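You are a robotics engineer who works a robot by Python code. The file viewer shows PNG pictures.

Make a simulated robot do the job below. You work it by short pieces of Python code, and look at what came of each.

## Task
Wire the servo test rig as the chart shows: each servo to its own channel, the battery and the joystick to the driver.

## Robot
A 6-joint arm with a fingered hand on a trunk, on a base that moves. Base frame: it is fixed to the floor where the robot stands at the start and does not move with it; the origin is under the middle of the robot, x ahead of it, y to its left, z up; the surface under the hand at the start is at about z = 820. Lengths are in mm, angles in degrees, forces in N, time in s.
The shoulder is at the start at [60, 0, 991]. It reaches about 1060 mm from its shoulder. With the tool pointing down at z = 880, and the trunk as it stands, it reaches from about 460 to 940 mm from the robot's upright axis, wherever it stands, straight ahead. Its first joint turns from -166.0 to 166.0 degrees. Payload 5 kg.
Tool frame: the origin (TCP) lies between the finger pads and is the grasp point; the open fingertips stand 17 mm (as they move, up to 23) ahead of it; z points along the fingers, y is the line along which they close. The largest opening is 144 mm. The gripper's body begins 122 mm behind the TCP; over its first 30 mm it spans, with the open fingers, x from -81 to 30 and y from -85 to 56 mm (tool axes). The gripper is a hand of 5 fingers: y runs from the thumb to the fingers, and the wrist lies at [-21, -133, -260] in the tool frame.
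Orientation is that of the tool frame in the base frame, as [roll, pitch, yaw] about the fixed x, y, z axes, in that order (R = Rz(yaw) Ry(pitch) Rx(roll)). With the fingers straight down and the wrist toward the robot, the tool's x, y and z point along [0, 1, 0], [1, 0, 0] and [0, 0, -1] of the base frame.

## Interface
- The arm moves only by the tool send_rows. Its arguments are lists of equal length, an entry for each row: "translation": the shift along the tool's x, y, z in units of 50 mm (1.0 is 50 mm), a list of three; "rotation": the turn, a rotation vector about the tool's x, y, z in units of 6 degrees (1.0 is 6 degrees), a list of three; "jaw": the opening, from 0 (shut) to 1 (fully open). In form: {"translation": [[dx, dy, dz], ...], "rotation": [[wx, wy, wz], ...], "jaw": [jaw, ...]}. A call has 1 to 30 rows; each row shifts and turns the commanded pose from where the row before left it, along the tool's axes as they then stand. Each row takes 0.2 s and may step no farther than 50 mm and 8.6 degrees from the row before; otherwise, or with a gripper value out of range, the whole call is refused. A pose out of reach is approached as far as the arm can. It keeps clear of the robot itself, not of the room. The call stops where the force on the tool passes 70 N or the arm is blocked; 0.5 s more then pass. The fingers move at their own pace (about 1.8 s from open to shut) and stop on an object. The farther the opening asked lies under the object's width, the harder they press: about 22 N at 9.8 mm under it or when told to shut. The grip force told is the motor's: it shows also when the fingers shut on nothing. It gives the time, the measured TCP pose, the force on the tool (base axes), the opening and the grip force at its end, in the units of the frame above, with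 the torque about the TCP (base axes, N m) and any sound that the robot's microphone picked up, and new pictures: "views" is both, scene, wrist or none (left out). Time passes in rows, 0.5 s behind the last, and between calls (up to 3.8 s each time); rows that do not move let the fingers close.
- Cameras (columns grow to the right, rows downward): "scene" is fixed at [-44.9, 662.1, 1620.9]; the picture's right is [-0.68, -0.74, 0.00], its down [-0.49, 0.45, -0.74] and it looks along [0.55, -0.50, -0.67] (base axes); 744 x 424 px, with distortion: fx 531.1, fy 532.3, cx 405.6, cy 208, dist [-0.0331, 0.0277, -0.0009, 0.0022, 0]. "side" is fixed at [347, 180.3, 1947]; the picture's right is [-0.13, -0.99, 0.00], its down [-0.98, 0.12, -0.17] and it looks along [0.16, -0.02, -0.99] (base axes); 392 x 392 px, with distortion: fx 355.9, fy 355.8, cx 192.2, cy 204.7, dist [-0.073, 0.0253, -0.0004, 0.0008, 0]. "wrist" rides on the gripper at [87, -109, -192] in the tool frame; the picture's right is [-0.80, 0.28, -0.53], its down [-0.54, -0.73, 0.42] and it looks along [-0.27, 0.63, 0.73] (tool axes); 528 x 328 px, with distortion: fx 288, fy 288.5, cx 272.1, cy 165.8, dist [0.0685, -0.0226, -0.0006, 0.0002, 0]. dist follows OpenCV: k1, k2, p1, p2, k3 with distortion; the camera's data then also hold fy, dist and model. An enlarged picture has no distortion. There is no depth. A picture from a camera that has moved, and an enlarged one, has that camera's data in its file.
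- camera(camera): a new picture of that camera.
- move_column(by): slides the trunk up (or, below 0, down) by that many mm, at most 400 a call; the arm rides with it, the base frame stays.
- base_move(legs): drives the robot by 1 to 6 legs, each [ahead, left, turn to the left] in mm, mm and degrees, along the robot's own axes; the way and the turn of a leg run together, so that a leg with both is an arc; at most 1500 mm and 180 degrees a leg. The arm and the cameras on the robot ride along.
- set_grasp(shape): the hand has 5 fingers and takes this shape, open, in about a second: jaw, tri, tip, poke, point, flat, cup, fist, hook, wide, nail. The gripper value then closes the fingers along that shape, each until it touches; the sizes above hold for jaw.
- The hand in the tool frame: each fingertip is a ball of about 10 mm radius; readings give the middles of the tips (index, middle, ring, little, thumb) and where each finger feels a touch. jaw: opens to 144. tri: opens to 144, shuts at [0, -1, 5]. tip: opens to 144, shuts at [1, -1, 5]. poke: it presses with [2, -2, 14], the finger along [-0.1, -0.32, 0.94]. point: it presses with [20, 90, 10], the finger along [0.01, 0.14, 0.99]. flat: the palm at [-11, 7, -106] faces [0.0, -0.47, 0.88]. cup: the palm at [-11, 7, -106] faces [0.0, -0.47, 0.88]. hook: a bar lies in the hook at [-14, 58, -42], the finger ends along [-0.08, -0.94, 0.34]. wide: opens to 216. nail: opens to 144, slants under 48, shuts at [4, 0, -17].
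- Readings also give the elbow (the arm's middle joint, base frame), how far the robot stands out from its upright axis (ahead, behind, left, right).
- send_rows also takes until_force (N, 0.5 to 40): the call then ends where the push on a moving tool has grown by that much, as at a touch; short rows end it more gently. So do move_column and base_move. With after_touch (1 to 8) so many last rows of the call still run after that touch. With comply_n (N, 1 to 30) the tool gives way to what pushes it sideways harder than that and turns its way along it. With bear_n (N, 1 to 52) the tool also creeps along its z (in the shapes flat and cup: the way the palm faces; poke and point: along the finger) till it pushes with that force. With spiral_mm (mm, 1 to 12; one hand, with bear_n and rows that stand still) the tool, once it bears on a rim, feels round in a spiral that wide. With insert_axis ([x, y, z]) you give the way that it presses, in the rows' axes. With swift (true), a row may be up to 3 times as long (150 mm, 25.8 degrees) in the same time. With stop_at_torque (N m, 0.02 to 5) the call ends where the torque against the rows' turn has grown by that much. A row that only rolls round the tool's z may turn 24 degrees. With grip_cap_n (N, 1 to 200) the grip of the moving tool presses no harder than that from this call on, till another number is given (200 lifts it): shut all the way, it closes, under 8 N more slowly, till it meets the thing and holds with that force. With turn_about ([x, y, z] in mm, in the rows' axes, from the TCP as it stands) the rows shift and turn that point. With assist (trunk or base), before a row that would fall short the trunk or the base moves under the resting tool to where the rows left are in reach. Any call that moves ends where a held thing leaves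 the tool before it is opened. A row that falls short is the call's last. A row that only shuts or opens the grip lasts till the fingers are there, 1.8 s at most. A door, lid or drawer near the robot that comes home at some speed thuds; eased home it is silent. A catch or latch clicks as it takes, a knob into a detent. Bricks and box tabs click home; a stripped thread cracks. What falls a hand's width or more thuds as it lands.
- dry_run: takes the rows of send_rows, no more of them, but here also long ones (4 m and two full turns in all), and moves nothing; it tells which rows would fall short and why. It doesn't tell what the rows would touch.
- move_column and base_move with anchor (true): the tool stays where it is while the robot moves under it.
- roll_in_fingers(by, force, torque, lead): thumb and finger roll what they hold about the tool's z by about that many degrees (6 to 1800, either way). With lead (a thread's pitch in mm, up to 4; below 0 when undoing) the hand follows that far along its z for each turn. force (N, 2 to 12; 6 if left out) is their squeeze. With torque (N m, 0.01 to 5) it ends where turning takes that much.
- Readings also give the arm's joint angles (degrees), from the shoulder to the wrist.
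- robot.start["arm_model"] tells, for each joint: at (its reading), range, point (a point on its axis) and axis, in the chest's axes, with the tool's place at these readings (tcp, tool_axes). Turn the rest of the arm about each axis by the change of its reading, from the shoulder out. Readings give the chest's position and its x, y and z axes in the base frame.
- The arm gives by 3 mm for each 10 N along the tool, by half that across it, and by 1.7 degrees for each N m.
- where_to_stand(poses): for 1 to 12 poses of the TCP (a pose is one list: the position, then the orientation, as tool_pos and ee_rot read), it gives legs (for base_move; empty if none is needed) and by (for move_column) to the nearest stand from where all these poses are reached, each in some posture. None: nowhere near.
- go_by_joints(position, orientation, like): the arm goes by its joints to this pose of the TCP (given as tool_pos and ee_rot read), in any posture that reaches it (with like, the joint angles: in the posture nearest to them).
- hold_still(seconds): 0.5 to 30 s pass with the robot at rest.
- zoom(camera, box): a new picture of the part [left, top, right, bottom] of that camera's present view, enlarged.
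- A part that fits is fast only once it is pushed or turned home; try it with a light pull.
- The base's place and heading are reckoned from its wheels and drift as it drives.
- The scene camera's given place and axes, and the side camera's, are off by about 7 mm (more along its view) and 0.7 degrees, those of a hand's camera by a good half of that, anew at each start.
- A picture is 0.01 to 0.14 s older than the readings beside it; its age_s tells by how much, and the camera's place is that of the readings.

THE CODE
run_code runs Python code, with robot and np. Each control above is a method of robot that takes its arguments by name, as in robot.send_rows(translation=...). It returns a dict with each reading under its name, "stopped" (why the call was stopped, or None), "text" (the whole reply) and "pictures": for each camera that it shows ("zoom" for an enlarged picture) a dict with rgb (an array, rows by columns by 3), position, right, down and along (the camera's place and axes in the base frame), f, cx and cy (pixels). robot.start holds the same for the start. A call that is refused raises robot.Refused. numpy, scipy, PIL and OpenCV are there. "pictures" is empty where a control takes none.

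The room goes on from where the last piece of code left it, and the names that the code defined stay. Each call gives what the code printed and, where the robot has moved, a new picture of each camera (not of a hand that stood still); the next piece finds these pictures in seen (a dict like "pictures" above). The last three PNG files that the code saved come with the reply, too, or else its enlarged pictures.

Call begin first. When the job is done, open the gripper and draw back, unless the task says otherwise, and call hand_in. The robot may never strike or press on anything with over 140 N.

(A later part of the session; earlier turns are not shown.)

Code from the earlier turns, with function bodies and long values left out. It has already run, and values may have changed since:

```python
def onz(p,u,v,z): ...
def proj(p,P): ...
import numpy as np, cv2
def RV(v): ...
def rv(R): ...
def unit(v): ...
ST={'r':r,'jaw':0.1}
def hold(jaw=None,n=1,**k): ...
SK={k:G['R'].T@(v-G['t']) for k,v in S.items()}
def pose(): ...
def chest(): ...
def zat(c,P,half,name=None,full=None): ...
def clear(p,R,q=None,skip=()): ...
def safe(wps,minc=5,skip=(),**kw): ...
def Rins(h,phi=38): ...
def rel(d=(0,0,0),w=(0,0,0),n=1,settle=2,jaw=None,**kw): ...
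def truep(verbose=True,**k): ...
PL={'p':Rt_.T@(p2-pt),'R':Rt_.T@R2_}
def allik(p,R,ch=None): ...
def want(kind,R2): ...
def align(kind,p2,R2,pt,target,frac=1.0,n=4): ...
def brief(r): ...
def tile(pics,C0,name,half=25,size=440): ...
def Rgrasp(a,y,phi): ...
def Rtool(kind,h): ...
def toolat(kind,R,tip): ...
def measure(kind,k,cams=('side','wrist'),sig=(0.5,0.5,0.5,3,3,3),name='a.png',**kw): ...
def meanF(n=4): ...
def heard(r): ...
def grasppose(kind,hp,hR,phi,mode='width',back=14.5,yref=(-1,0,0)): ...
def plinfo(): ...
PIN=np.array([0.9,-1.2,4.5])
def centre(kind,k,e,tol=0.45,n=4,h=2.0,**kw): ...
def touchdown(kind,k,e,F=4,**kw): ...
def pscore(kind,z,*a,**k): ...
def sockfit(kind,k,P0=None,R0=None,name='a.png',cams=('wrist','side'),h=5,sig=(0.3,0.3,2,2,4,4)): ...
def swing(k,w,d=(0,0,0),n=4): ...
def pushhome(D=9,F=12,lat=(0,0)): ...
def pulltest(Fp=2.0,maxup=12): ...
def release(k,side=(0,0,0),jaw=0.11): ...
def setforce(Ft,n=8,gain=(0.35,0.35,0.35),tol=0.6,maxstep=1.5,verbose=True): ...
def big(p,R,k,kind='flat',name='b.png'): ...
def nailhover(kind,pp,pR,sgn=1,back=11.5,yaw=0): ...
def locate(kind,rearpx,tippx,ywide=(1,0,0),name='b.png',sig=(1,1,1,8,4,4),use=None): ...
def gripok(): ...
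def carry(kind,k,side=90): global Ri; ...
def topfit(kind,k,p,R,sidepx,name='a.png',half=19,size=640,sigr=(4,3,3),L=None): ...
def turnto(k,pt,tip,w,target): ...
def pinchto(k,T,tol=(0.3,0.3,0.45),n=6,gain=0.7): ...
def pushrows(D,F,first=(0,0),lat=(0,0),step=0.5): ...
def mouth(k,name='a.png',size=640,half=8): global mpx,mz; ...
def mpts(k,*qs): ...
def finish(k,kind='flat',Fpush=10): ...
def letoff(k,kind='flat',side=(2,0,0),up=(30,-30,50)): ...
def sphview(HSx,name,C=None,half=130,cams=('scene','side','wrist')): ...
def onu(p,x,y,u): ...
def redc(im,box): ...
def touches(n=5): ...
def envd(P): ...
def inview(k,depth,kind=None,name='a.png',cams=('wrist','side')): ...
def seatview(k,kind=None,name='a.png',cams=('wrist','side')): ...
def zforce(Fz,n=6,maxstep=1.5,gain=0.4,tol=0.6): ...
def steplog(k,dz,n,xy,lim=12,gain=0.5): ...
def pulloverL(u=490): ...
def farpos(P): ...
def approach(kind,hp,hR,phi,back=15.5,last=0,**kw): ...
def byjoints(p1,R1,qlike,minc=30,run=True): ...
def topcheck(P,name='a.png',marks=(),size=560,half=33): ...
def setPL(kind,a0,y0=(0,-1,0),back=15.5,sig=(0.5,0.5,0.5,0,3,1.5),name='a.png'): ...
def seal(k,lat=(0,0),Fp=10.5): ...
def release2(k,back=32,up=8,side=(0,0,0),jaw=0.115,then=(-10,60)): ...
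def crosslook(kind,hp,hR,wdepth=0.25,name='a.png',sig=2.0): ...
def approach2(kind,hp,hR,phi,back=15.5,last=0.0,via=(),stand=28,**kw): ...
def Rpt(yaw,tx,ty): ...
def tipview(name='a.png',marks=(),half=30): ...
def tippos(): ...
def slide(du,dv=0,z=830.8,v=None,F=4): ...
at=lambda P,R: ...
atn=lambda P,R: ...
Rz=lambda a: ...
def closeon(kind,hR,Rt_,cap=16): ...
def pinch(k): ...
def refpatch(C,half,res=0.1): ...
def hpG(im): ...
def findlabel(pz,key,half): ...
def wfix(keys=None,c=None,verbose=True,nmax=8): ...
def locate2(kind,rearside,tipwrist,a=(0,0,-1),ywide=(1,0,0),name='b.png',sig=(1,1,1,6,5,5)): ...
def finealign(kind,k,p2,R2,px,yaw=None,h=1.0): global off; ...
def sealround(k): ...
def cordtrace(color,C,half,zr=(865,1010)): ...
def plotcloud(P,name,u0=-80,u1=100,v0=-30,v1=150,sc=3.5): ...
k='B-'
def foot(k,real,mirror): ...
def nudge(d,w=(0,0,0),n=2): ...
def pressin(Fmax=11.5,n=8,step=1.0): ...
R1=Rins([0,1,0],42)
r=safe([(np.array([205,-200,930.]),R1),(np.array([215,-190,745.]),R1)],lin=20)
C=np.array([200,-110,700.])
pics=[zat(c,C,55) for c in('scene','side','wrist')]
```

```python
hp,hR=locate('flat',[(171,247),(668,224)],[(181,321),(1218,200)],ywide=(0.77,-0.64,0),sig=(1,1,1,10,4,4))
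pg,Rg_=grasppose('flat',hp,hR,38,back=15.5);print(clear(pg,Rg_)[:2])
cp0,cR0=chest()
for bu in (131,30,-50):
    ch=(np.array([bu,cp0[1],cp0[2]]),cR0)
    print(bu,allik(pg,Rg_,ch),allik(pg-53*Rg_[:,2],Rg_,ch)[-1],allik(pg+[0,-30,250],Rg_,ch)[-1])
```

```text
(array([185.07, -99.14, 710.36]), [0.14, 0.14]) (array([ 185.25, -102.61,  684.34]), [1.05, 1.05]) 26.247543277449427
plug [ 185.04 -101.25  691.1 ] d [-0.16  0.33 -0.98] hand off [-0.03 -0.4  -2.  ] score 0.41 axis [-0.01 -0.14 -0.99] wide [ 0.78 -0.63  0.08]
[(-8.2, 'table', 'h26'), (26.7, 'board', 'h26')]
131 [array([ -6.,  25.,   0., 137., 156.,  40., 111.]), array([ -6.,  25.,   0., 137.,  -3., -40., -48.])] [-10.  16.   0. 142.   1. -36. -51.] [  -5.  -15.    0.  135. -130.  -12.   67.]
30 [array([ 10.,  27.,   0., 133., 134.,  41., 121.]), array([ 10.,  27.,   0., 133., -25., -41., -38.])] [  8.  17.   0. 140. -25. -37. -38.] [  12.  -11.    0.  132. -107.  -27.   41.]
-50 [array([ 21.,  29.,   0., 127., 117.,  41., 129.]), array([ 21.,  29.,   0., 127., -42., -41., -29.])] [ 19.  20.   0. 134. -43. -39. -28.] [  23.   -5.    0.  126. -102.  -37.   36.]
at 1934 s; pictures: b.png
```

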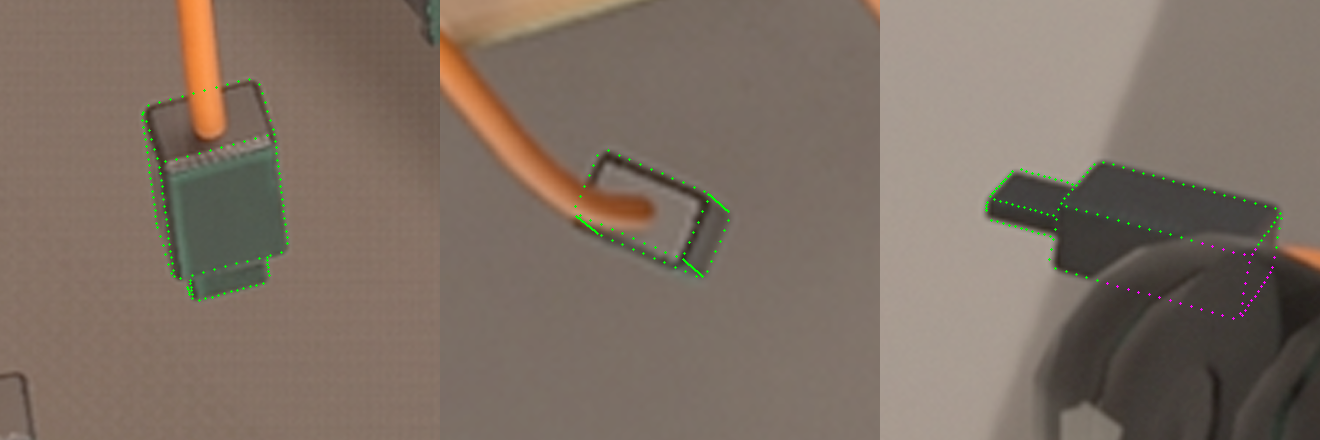

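```python
def grasppose(kind,hp,hR,phi,mode='width',back=14.5,yref=(-1,0,0),roll=0,dyaw=0):
    a=hR[:,0];y=hR[:,1] if mode=='width' else hR[:,2]
    if kind=='round': y=np.array(yref,float)
    y=y*np.sign(y@np.array(yref,float));y=RV(-a*dyaw)@y;Rg_=Rgrasp(a,y,phi)
    Rg_=RV(unit(np.cross(a,Rg_[:,1]))*roll)@Rg_
    return hp-back*a-Rg_@PIN,Rg_
for phi,roll,dyaw in((38,0,0),(38,5,6),(38,10,6),(36,10,6),(36,10,8),(35,8,6)):
    pg,Rg_=grasppose('flat',hp,hR,phi,back=15.5,roll=roll,dyaw=dyaw);print(phi,roll,dyaw,clear(pg,Rg_)[:1],'axis in tool',(Rg_.T@hR[:,0]).round(2),'y',Rg_[:,1].round(2),allik(pg,Rg_)[-1],allik(pg-53*Rg_[:,2],Rg_)[-1])
```

```text
38 0 0 [(-8.2, 'table', 'h26')] axis in tool [0.79 0.   0.62] y [-0.78  0.63 -0.08] [ -6.  25.   0. 137.  -3. -40. -48.] [-10.  16.   0. 142.   1. -36. -51.]
38 5 6 [(-0.8, 'table', 'h26')] axis in tool [ 0.79 -0.09  0.61] y [-0.83  0.55  0.02] [  1.  26.   0. 137. -18. -49. -36.] [ -2.  17.   0. 144. -17. -45. -35.]
38 10 6 [(3.5, 'table', 'h26')] axis in tool [ 0.78 -0.17  0.61] y [-0.82  0.56  0.1 ] [  3.  28.   0. 138. -18. -56. -31.] [  1.  18.   0. 145. -18. -53. -30.]
36 10 6 [(6.2, 'table', 'h26')] axis in tool [ 0.8  -0.17  0.58] y [-0.82  0.56  0.1 ] [  2.  29.   0. 139. -14. -59. -33.] [  0.  19.   0. 146. -14. -56. -33.]
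36 10 8 [(6.9, 'table', 'h26')] axis in tool [ 0.8  -0.17  0.58] y [-0.84  0.53  0.11] [  4.  29.   0. 138. -18. -59. -32.] [  2.  19.   0. 146. -18. -57. -31.]
35 8 6 [(5.8, 'table', 'h26')] axis in tool [ 0.81 -0.14  0.57] y [-0.83  0.56  0.07] [  1.  29.   0. 139. -13. -57. -36.] [ -1.  19.   0. 146. -11. -55. -37.]
at 1934 s; pictures: none, as the robot has not moved
```

```python
pt,Rt_=approach2('flat',hp,hR,37,stand=20,roll=10,dyaw=7);print(meanF(2))
```

```text
grasp clearance [(5.2, 'table', 'h26'), (36.4, 'board', 'h26')]
check: worst (13.1, 'table', 'h21', [176.0, -114.0, 724.0]) maxjstep 11.3 ikerr 0.0 qend [  3.  25.   0. 141. -18. -57. -31.] min|J6| 56.0
t 1936.6 p [ 176.59 -113.52  723.93] x [-0.45 -0.54 -0.71] z [ 0.33  0.64 -0.7 ] F [ 0.97  0.34 -0.1 ] w 25.5 g 0.1 q [3.0, 24.9, 0.0, 140.7, -18.8, -56.2, -30.8] 
plug [ 185.01 -100.71  692.35] d [-0.03  0.54  1.26] hand off [0. 0. 0.] score 0.5 axis [ 0.01 -0.15 -0.99] wide [ 0.76 -0.64  0.1 ]
   to go [-0.86 -0.82  6.64]
plug [ 184.78 -100.06  693.19] d [-0.26  1.19  2.1 ] hand off [0. 0. 0.] score 0.47 axis [ 0.01 -0.15 -0.99] wide [ 0.76 -0.64  0.1 ]
   to go [ 0.41 -1.1   9.79]
plug [ 186.52 -101.03  693.04] d [1.48 0.22 1.94] hand off [0. 0. 0.] score 0.51 axis [ 0.   -0.14 -0.99] wide [ 0.76 -0.64  0.09]
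   to go [0.74 0.14 0.88]
plug [ 184.54 -101.08  692.56] d [-0.5   0.17  1.46] hand off [0. 0. 0.] score 0.51 axis [ 0.   -0.14 -0.99] wide [ 0.77 -0.64  0.09]
== residual [-1.18  0.54 -0.06] [ 0.27 -0.06  0.33]
target in tool (reading) [0.14 0.44 6.29]
[ 0.28  0.26 -0.04]
at 1940 s; pictures: scene, wrist, side, c.png, a.png
```

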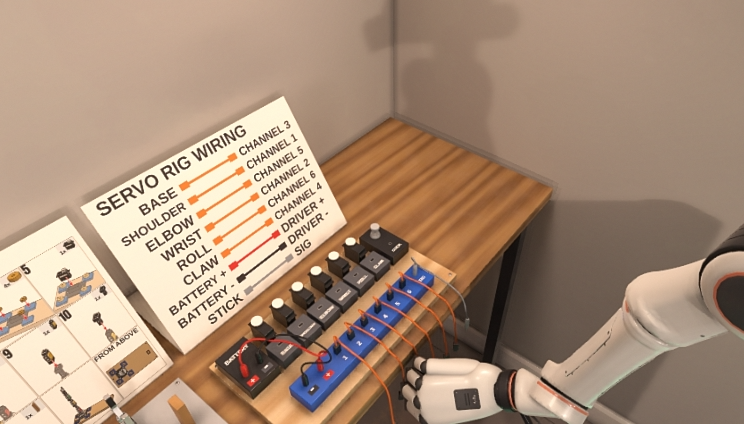

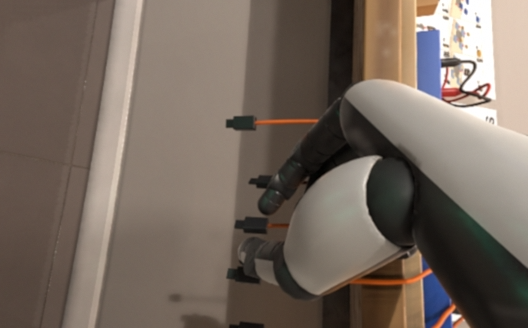

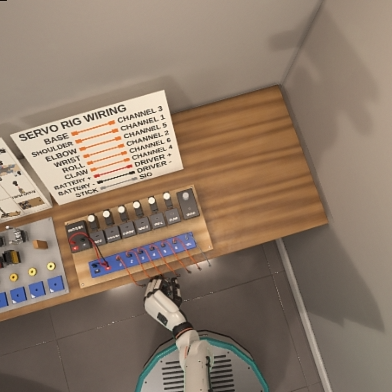

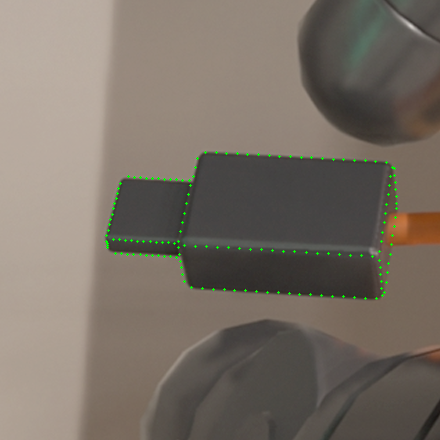

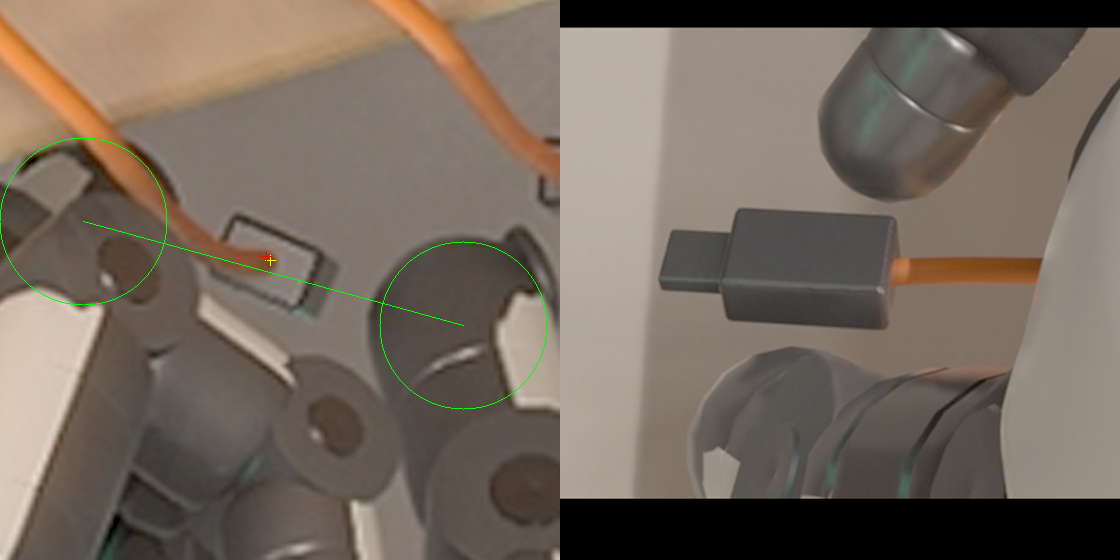

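```python
p,R=pose();rel(-0.9*R[:,0]+0.3*R[:,2],n=1)
pt,Rt_=crosslook('flat',hp,hR,name='c.png');print(Rt_.T@(hp-15.5*hR[:,0]-pt))
def closeon(kind,hR,Rt_,cap=16):
    a0=Rt_.T@hR[:,0];a0[1]=-0.09
    r=hold(0.0,n=4,grip_cap_n=5);brief(r);r=hold(0.0,n=3,grip_cap_n=cap);brief(r);touches()
    setPL(kind,a0)
closeon('flat',hR,Rt_,cap=17)
```

```text
plug [ 186.23 -100.54  693.  ] d [1.19 0.71 1.9 ] hand off [0. 0. 0.] score 0.5 axis [ 0.   -0.14 -0.99] wide [ 0.77 -0.64  0.09]
[ 0.57 -0.05  4.06]
z 711.8 p [ 184.03 -102.01] F [0.03 0.2  0.2 ] w 5.9 g 5.0 touch [[1.3, 4.8, 5.1], None, None, None, [1.1, -7.4, 5.6]] | None | ['mean force: [-0.17, 0.09, 0.23]']
z 711.8 p [ 184.05 -101.91] F [0.17 0.38 0.2 ] w 5.0 g 16.9 touch [[1.3, 4.7, 4.8], None, None, None, [0.5, -7.0, 5.2]] | None | ['mean force: [-0.15, -0.23, 0.06]']
touch idx [0.78 5.38 4.98] thumb [ 1.04 -6.64  4.96] centres [ 2.4 12.1  6. ] [ -0.6 -15.3   3.4] mid [ 0.91 -0.63  4.97]
plug [188.04 -98.49 691.99] d [ 2.2   0.23 -0.3 ] hand off [0. 0. 0.] score 0.41 axis [-0.01 -0.09 -1.  ] wide [ 0.85 -0.53  0.04]
in tool [12.65 -2.76 14.47] axis [ 0.77 -0.15  0.63] phi 39.3 wide [-0.12 -0.99 -0.09] pinch in plug [-15.47   0.69   0.27]
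at 1945 s; pictures: scene, wrist, side, c.png, a.png
```

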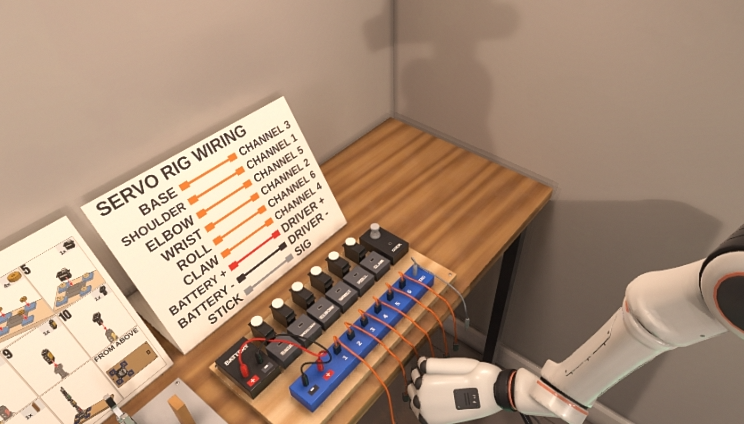

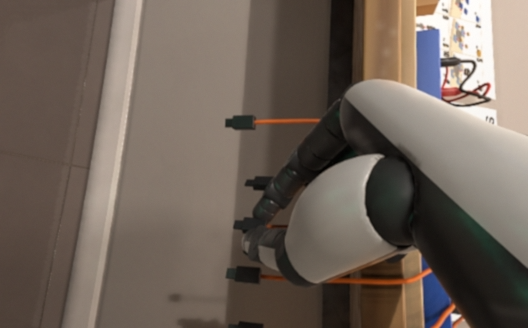

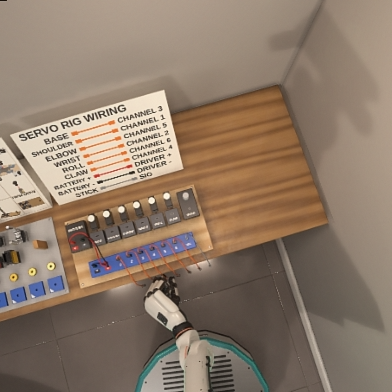

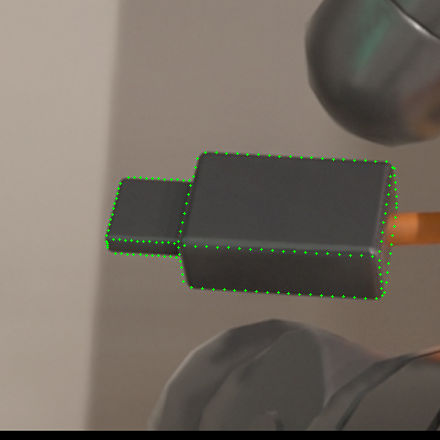

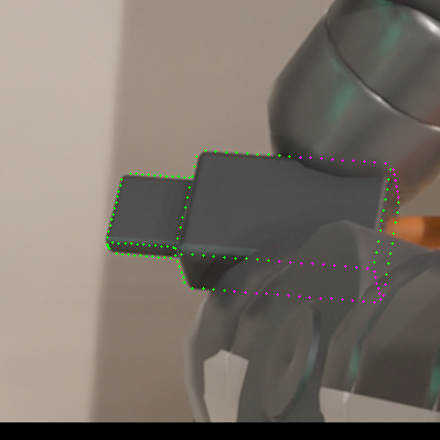

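```python
k='BASE'
p,R=pose();Ri=Rtool('flat',[0,1,0]);print(rv(Ri@Rins([0,1,0],39).T))
r=safe([(p+[-3,-22,10],R),(p+[-3,-45,45],RV([0,0,15])@R),(np.array([175,-150,850.]),Ri),(np.array([165,-135,1000.]),Ri)],lin=10,ang=4,minc=4);print(gripok());touches(3)
setPL('flat',PL['R'][:,0],y0=PL['R'][:,1],sig=(0.7,0.7,0.7,6,3,3))
zat('scene',[140,-40,920],170,'b.png');topcheck(pose()[0]+pose()[1]@PIN,name='c.png')
```

```text
[-0.29  8.34 -0.25]
check: worst (24.0, 'table', 'h21', [181.0, -124.0, 722.0]) maxjstep 10.9 ikerr 0.0 qend [ 19.  -4.   0. 127. -83. -78.  29.] min|J6| 58.0
t 1953.2 p [ 164.58 -136.33 1000.43] x [-0.12 -0.63 -0.77] z [-0.08  0.77 -0.63] F [-0.21 -0.06  0.1 ] w 5.0 g 17.0 q [19.0, -4.8, 0.0, 127.0, -82.7, -77.3, 28.7] 
True
touch idx [0.93 4.97 4.97] thumb [ 1.  -6.7  4.8] centres [ 2.4 12.1  6. ] [ -0.6 -15.3   3.4] mid [ 0.97 -0.87  4.88]
plug [ 164.06 -130.39  982.4 ] d [ 0.8   0.7  -0.09] hand off [0. 0. 0.] score 0.46 axis [ 0.03 -0.01 -1.  ] wide [ 0.99 -0.12  0.03]
in tool [12.6  -2.64 14.35] axis [ 0.77 -0.18  0.61] phi 38.6 wide [-0.07 -0.98 -0.2 ] pinch in plug [-15.3    1.34   0.25]
target in tool (reading) [ 0.9 -1.2  4.5]
at 1954 s; pictures: scene, wrist, side, a.png, b.png, c.png
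```

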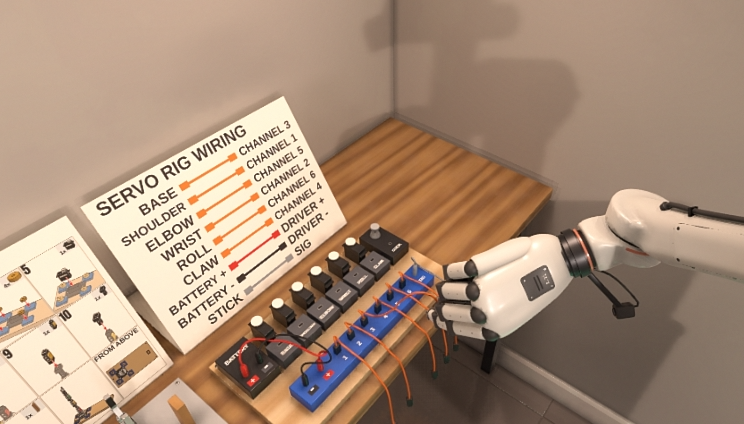

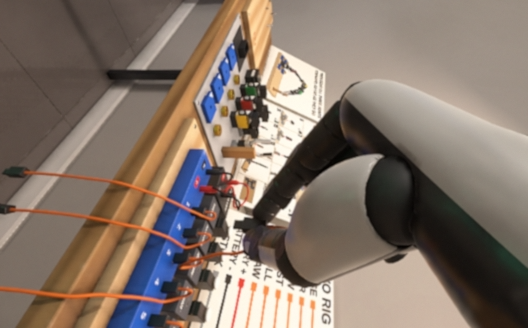

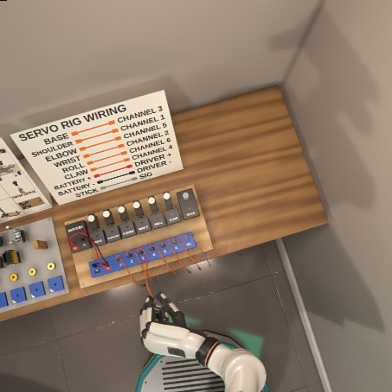

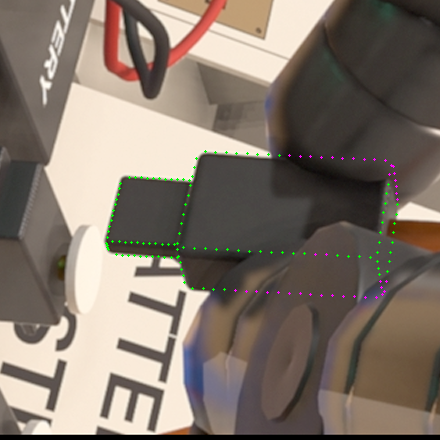

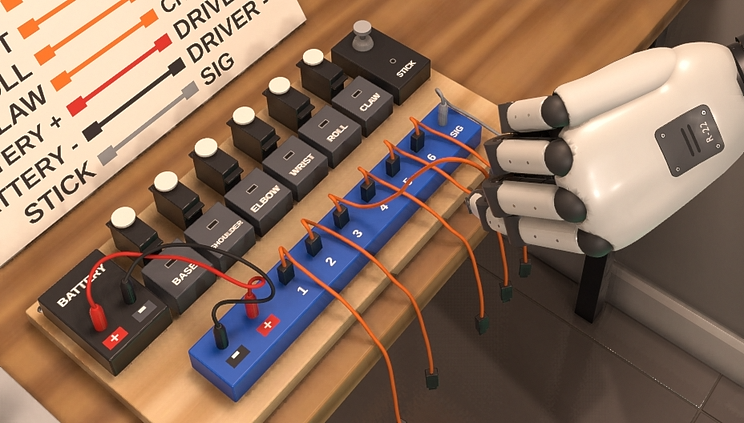

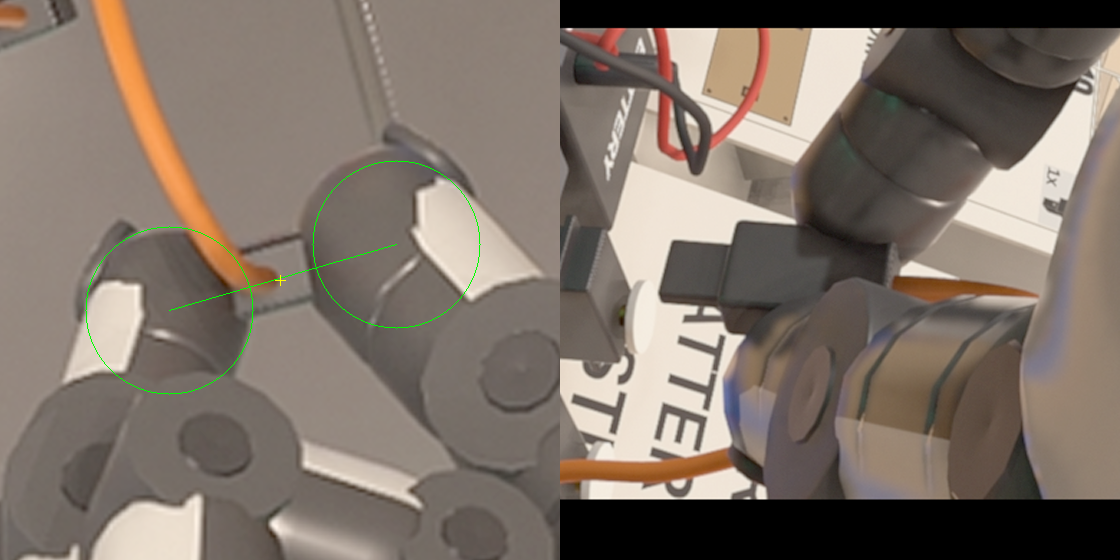

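```python
Ri=RV([0,0,-2])@Rtool('flat',[0,1,0]);hov=toolat('flat',Ri,SK[k]+[0,0,22]);print(hov,rv(Ri@Rins([0,1,0],39).T))
r=safe([(np.array([95,-80,1015.]),Ri),(np.array([60,0,1010.]),Ri),(np.array([55,70,985.]),Ri),(np.array([56,82,940.]),Ri)],lin=8,ang=3);print(gripok(),meanF(2))
zat('scene',[70,30,900],130,'a.png');zat('side',[80,40,900],100,'b.png')
```

```text
[ 27.06  83.94 911.19] [ 0.02 10.27  4.17]
check: worst (51.4, 'servos', 'h8', [56.0, 82.0, 940.0]) maxjstep 4.4 ikerr 0.0 qend [ -0.  29.   0.  94. -78. -64.  26.] min|J6| 64.0
t 1962.9 p [ 56.55  84.2  938.63] x [-0.1  -0.63 -0.77] z [-0.17  0.77 -0.61] F [-0.16  0.84  0.2 ] w 5.0 g 16.9 q [-0.3, 28.6, 0.0, 94.4, -78.0, -63.5, 25.3] 
True [-0.06 -0.21  0.24]
at 1963 s; pictures: scene, wrist, side, a.png, b.png
```

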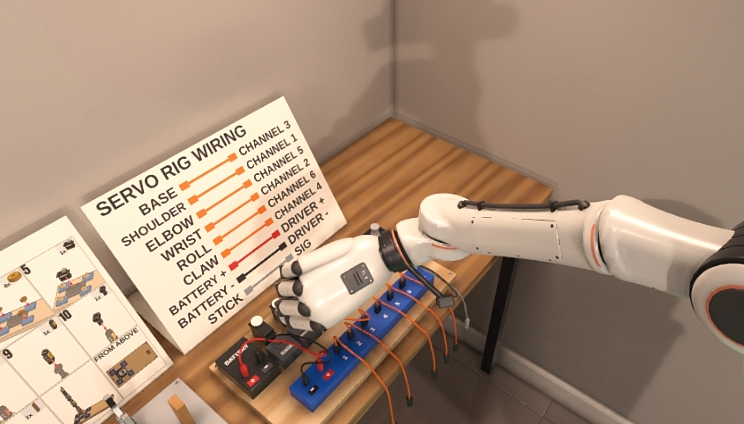

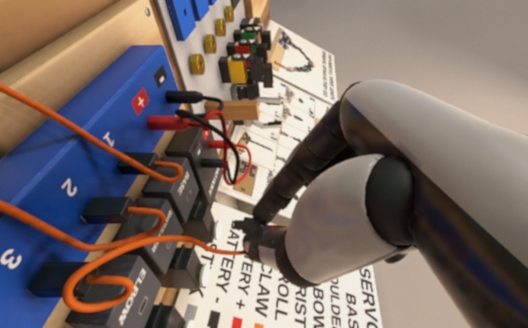

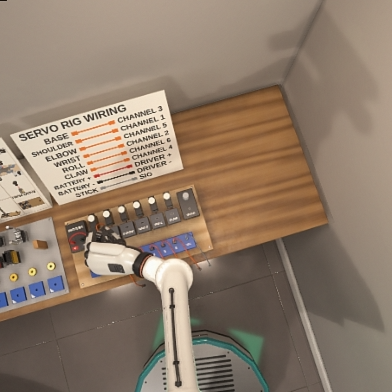

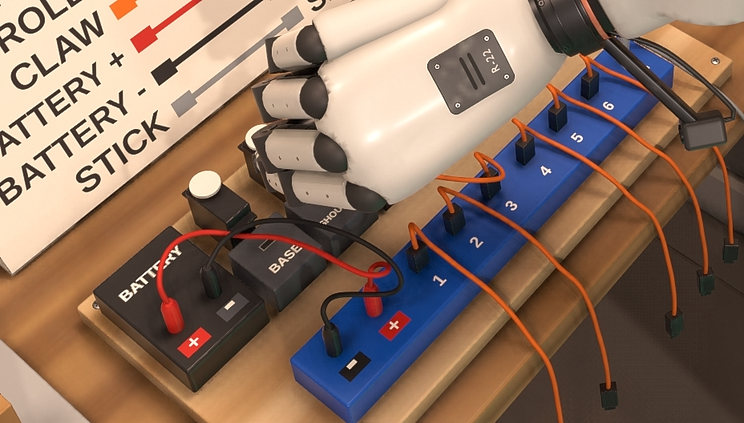

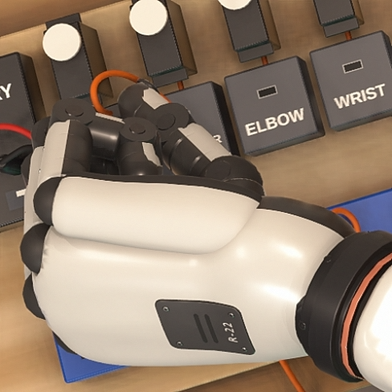

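```python
r=safe([(np.array([54,84,905.]),Ri),(hov+[0,0,-9],Ri)],lin=5,until_force=3);print(meanF(2));touches(2)
p2,R2,pt,e=measure('flat',k,cams=('wrist',),sig=(0.3,0.3,0.3,2,2,2))
align('flat',p2,R2,pt,SK[k]+[0,0,4],frac=0.5)
p2,R2,pt,e=measure('flat',k,cams=('wrist',),sig=(0.3,0.3,0.3,2,2,2))
big(p2,R2,k);print(meanF(2))
```

```text
check: worst (13.5, 'plugB-', 'h1', [27.0, 84.0, 902.0]) maxjstep 2.4 ikerr 0.0 qend [ -3.  31.   0.  96. -74. -60.  19.] min|J6| 60.0
t 1966.5 p [ 25.62  84.91 905.13] x [-0.1  -0.63 -0.77] z [-0.17  0.77 -0.61] F [0.51 0.01 0.1 ] w 5.4 g 16.9 q [-3.3, 30.6, 0.0, 96.7, -74.2, -60.2, 19.1] 
[-0.02 -0.18  0.09]
touch idx [0.65 4.8  5.2 ] thumb [ 1.15 -7.    5.2 ] centres [ 2.4 12.1  6. ] [ -0.6 -15.3   3.4] mid [ 0.9 -1.1  5.2]
wfix ['L2', 'L1', 'LD+', 'LD-', 'LSHOULDER', 'SHOULDER', 'LBASE', 'LB-', 'LB+'] of 10 [ 0.27 -1.86 -1.64 -0.05 -0.08  0.13]
true [ 25.48  83.64 903.32] minus reading [-0.24 -1.25 -1.81] [-0.2  -0.03  0.01]
plug [ 24.55  87.07 884.26] d [ 0.02  0.17 -0.09] hand off [ 0.07 -0.13 -0.  ] score 0.4 axis [ 0.    0.01 -1.  ] wide [ 1.   -0.04  0.  ]
in tool [12.48 -2.64 14.64] axis [ 0.76 -0.18  0.63] phi 39.5 wide [-0.07 -0.98 -0.2 ] w 5.4 g 17.1
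== tip [-1.49 -0.04 14.03] skew [-0.83  0.12  2.26]
align d [  1.59   0.26 -10.01] w [-0.42  0.06  1.13]
wfix ['L2', 'L1', 'LD+', 'LD-', 'LSHOULDER', 'SHOULDER', 'LBASE', 'LB-'] of 10 [ 0.65 -1.24 -0.29 -0.03 -0.06  0.17]
true [ 27.19  83.28 892.87] minus reading [-0.78 -0.51 -1.66] [-0.07 -0.15  0.05]
plug [ 26.36  86.86 873.84] d [0.25 0.33 0.09] hand off [-0.07  0.06  0.13] score 0.18 axis [ 0.02  0.01 -1.  ] wide [ 1.   -0.04  0.02]
in tool [12.32 -2.98 14.8 ] axis [ 0.75 -0.2   0.63] phi 40.1 wide [-0.07 -0.97 -0.23] w 5.4 g 17.2
== tip [ 0.49 -0.29  3.62] skew [-0.65  1.39  2.23]
[0.35 0.18 0.4 ]
at 1969 s; pictures: scene, wrist, side, a.png, b.png
```

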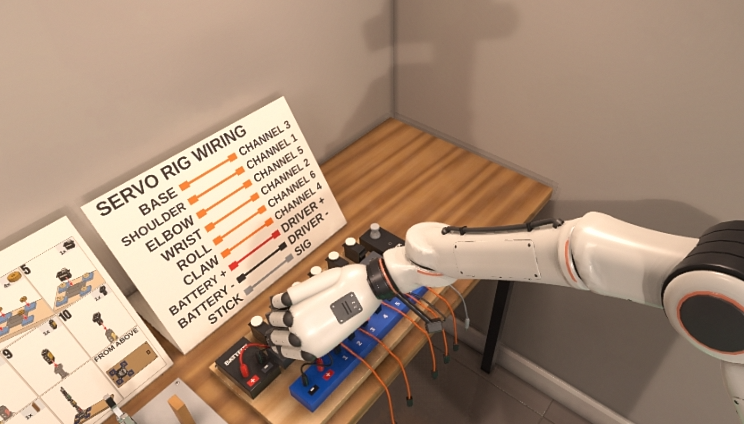

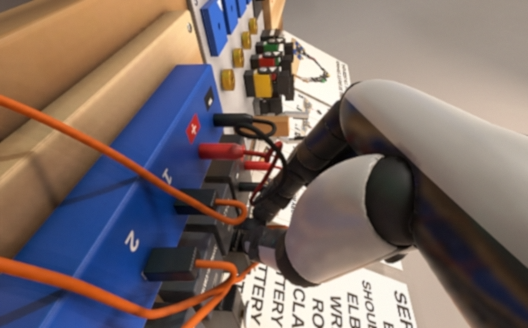

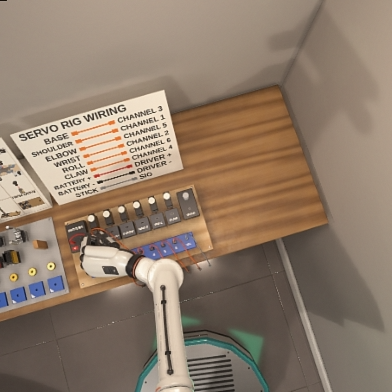

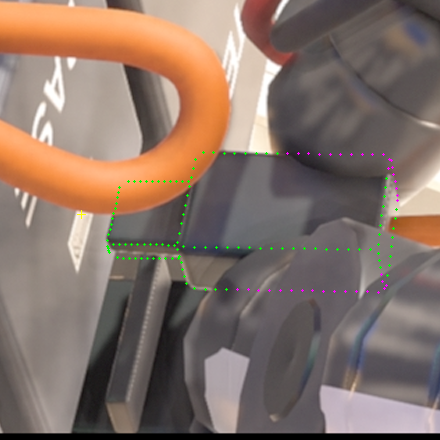

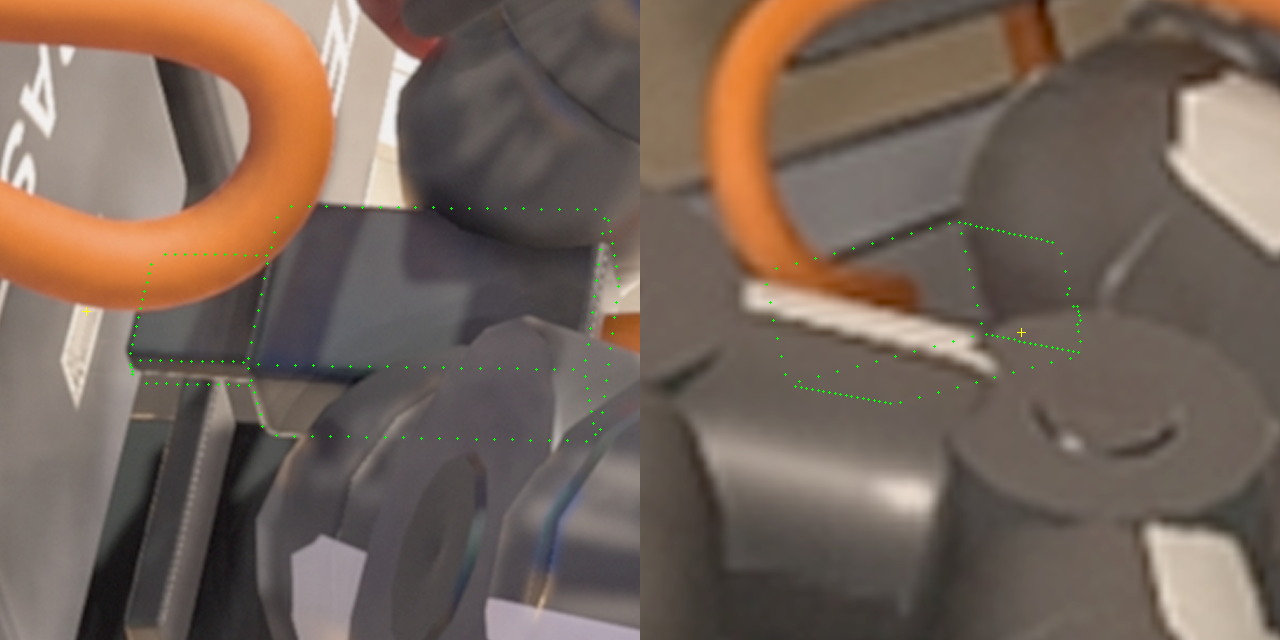

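```python
def mkPL(p,a,y):
    a=unit(a);y=unit(np.array(y,float)-a*(a@np.array(y,float)));PL.update(p=np.array(p,float),R=np.stack([a,y,np.cross(a,y)],1))
def fromPL():
    pt,Rt_,cw=truep(verbose=False);return pt+Rt_@PL['p'],Rt_@PL['R'],pt
mkPL([12.48,-2.64,14.64],[0.76,-0.18,0.63],[-0.07,-0.98,-0.2])
pq,Rq_,pt=fromPL();print(pq-p2)
zs=zat('side',p2-10*R2[:,0],16);c=proj(zs,p2-3*R2[:,0])[0];kk=640/(2*19*zs['f']/((p2-zs['position'])@zs['along']))
q=(np.array([892-640,296])-320)/kk+c;top=pq-20*Rq_[:,0];tp=onz(zs,*q,top[2]);print('top by side',tp-SK[k],'model',top-SK[k],'tip model',pq+7.8*Rq_[:,0]-SK[k],'skew',rv(want('flat',Rq_)))
```

```text
[-0.23 -0.29  0.15]
top by side [ 1.02 -0.54 31.57] model [ 0.04 -0.71 31.57] tip model [ 0.08 -0.65  3.77] skew [-0.12  0.08  0.98]
at 1969 s; pictures: 6410_zoom.png, 6411_zoom.png, 6413_zoom.png
```

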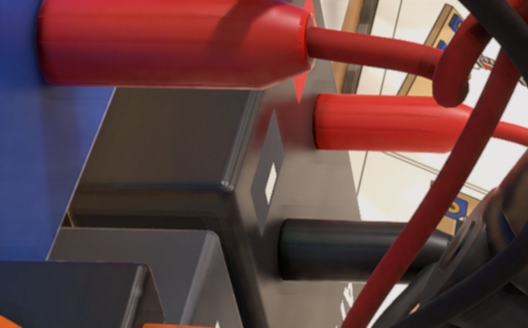

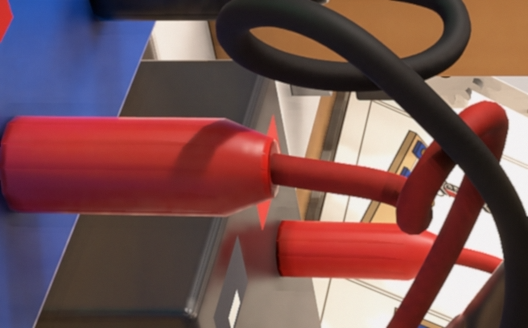

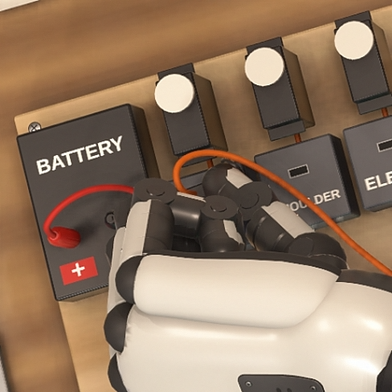

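```python
off=pinch(k)-np.array([0.2,-0.3,3.77]);print(off)
pinchto(k,off+[0,0,0.7]);inview(k,-0.7,name='b.png');mouth(k,'c.png')
```

```text
[ 1.22 -0.69 23.2 ]
pinchto [[1.42, -0.99, 26.97], [2.3, -1.19, 24.69], [1.06, -0.85, 24.45], [1.16, -0.51, 23.4], [1.13, -1.46, 23.34], [0.67, -0.59, 24.02]]
pinch rel socket [ 1.43 -1.14 25.09] n 8
at 1974 s; pictures: scene, wrist, side, b.png, c.png
```

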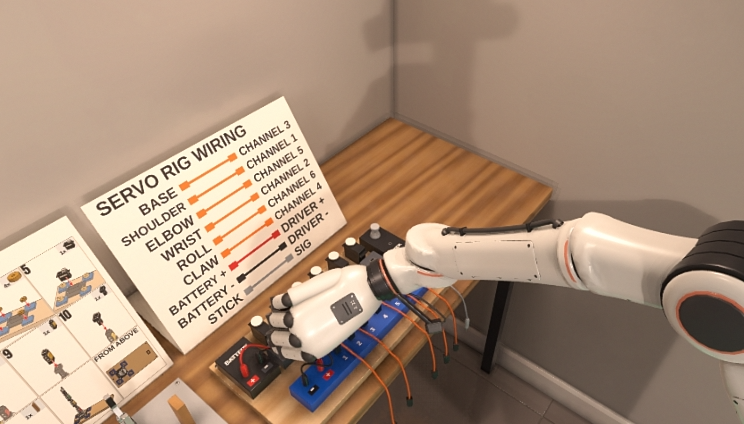

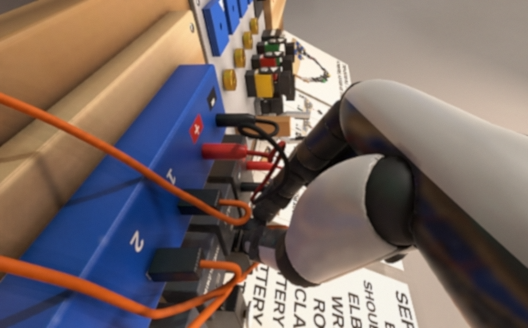

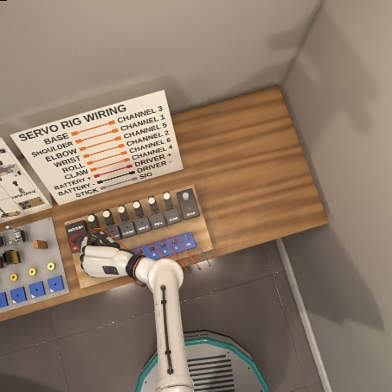

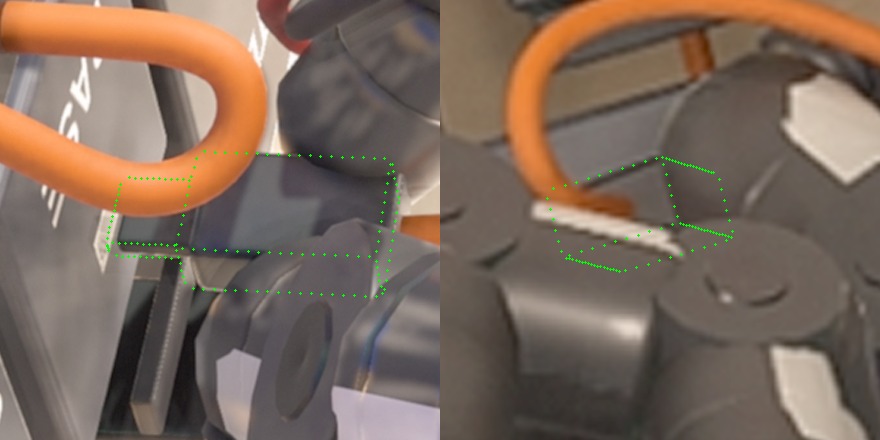

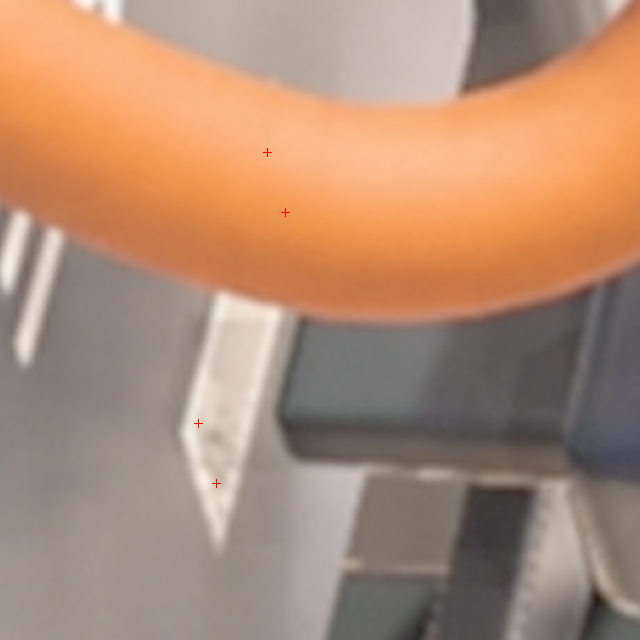

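```python
h,F=pushrows(7,4,first=(0.05,0.6));inview(k,3,name='b.png');mouth(k,'c.png')
```

```text
push stopped in row 12: t [] [-0.68  0.08  1.97]
pinch rel socket [ 1.4   0.04 21.24] n 8
at 1977 s; pictures: scene, wrist, side, b.png, c.png
```

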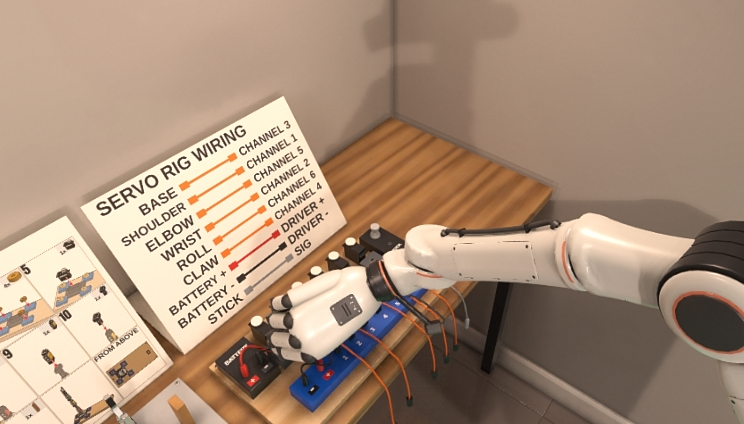

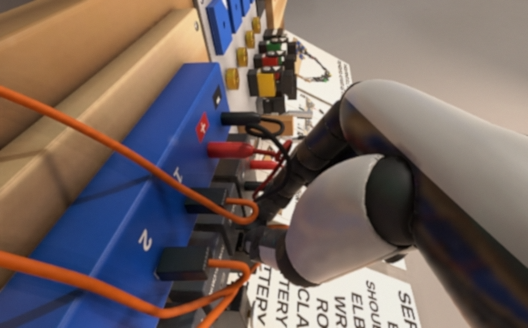

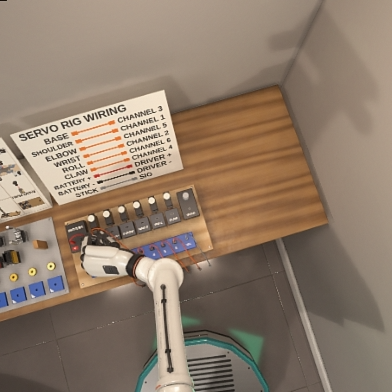

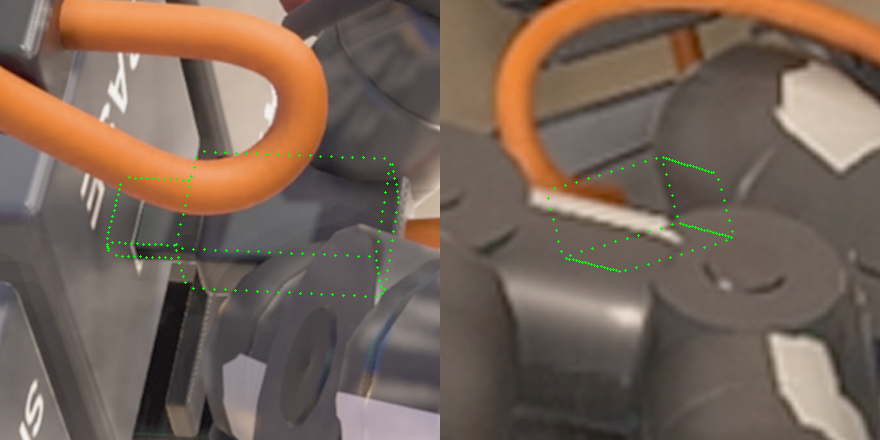

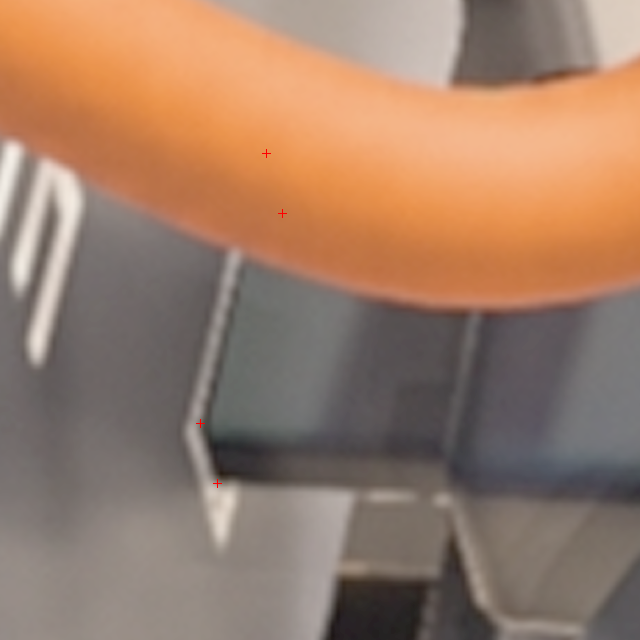

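```python
nudge([-0.4,-0.6,-0.3],[0,0,-2.5]);print(meanF(2),pinch(k))
H=pressin(Fmax=8,n=8);inview(k,5,name='b.png');mouth(k,'c.png')
```

```text
[0.51 0.09 1.94] [ 0.75 -1.04 20.94]
pressin [[1.2, 0.1, 2.1], [1.0, 0.2, 2.2], [0.0, -0.2, 5.3], [0.1, -0.4, 5.2], [-0.2, -1.2, 7.0], [-0.5, 0.1, 7.1], [-0.5, -0.5, 8.3]] []
pinch rel socket [ 0.13 -0.86 18.88] n 8
at 1985 s; pictures: scene, wrist, side, b.png, c.png
```

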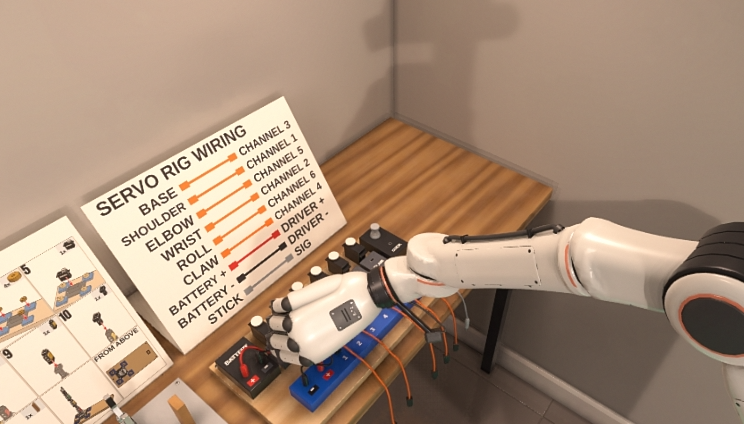

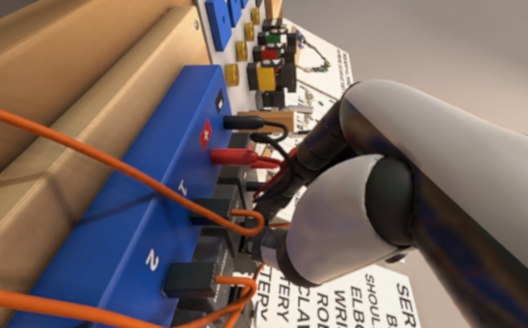

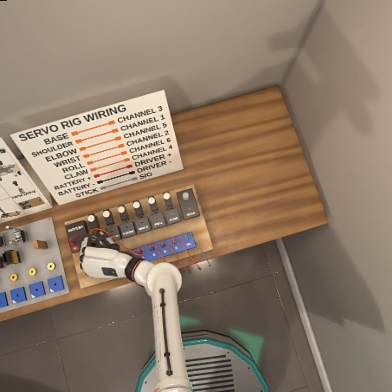

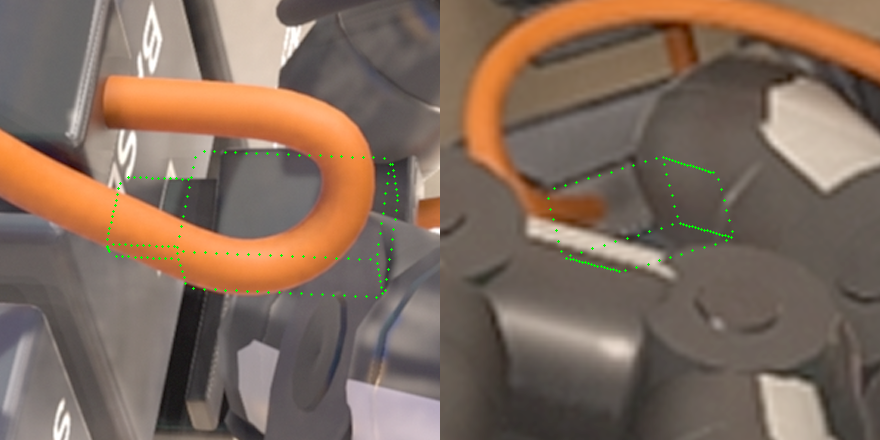

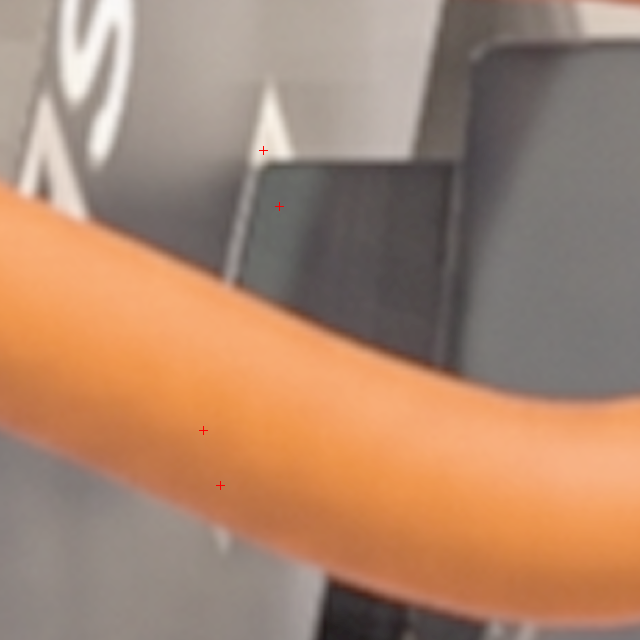

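```python
r=nudge([1.9,0.2,0],[0,0,0]);print(heard(r),meanF(2),pinch(k));inview(k,4,name='a.png')
H=pressin(Fmax=10,n=7);inview(k,6,name='b.png');mouth(k,'c.png')
```

```text
[] [-1.75 -0.78  8.26] [ 0.94 -0.09 18.85]
pinch rel socket [ 0.94 -0.09 18.86] n 8
pressin [[-1.8, -0.8, 8.0], [-2.1, -0.5, 8.2], [-2.1, -1.1, 9.2], [-2.3, -0.8, 9.7], [-2.1, -1.6, 10.6]] []
pinch rel socket [ 1.99 -0.85 16.21] n 5
at 1991 s; pictures: scene, wrist, side, a.png, b.png, c.png
```

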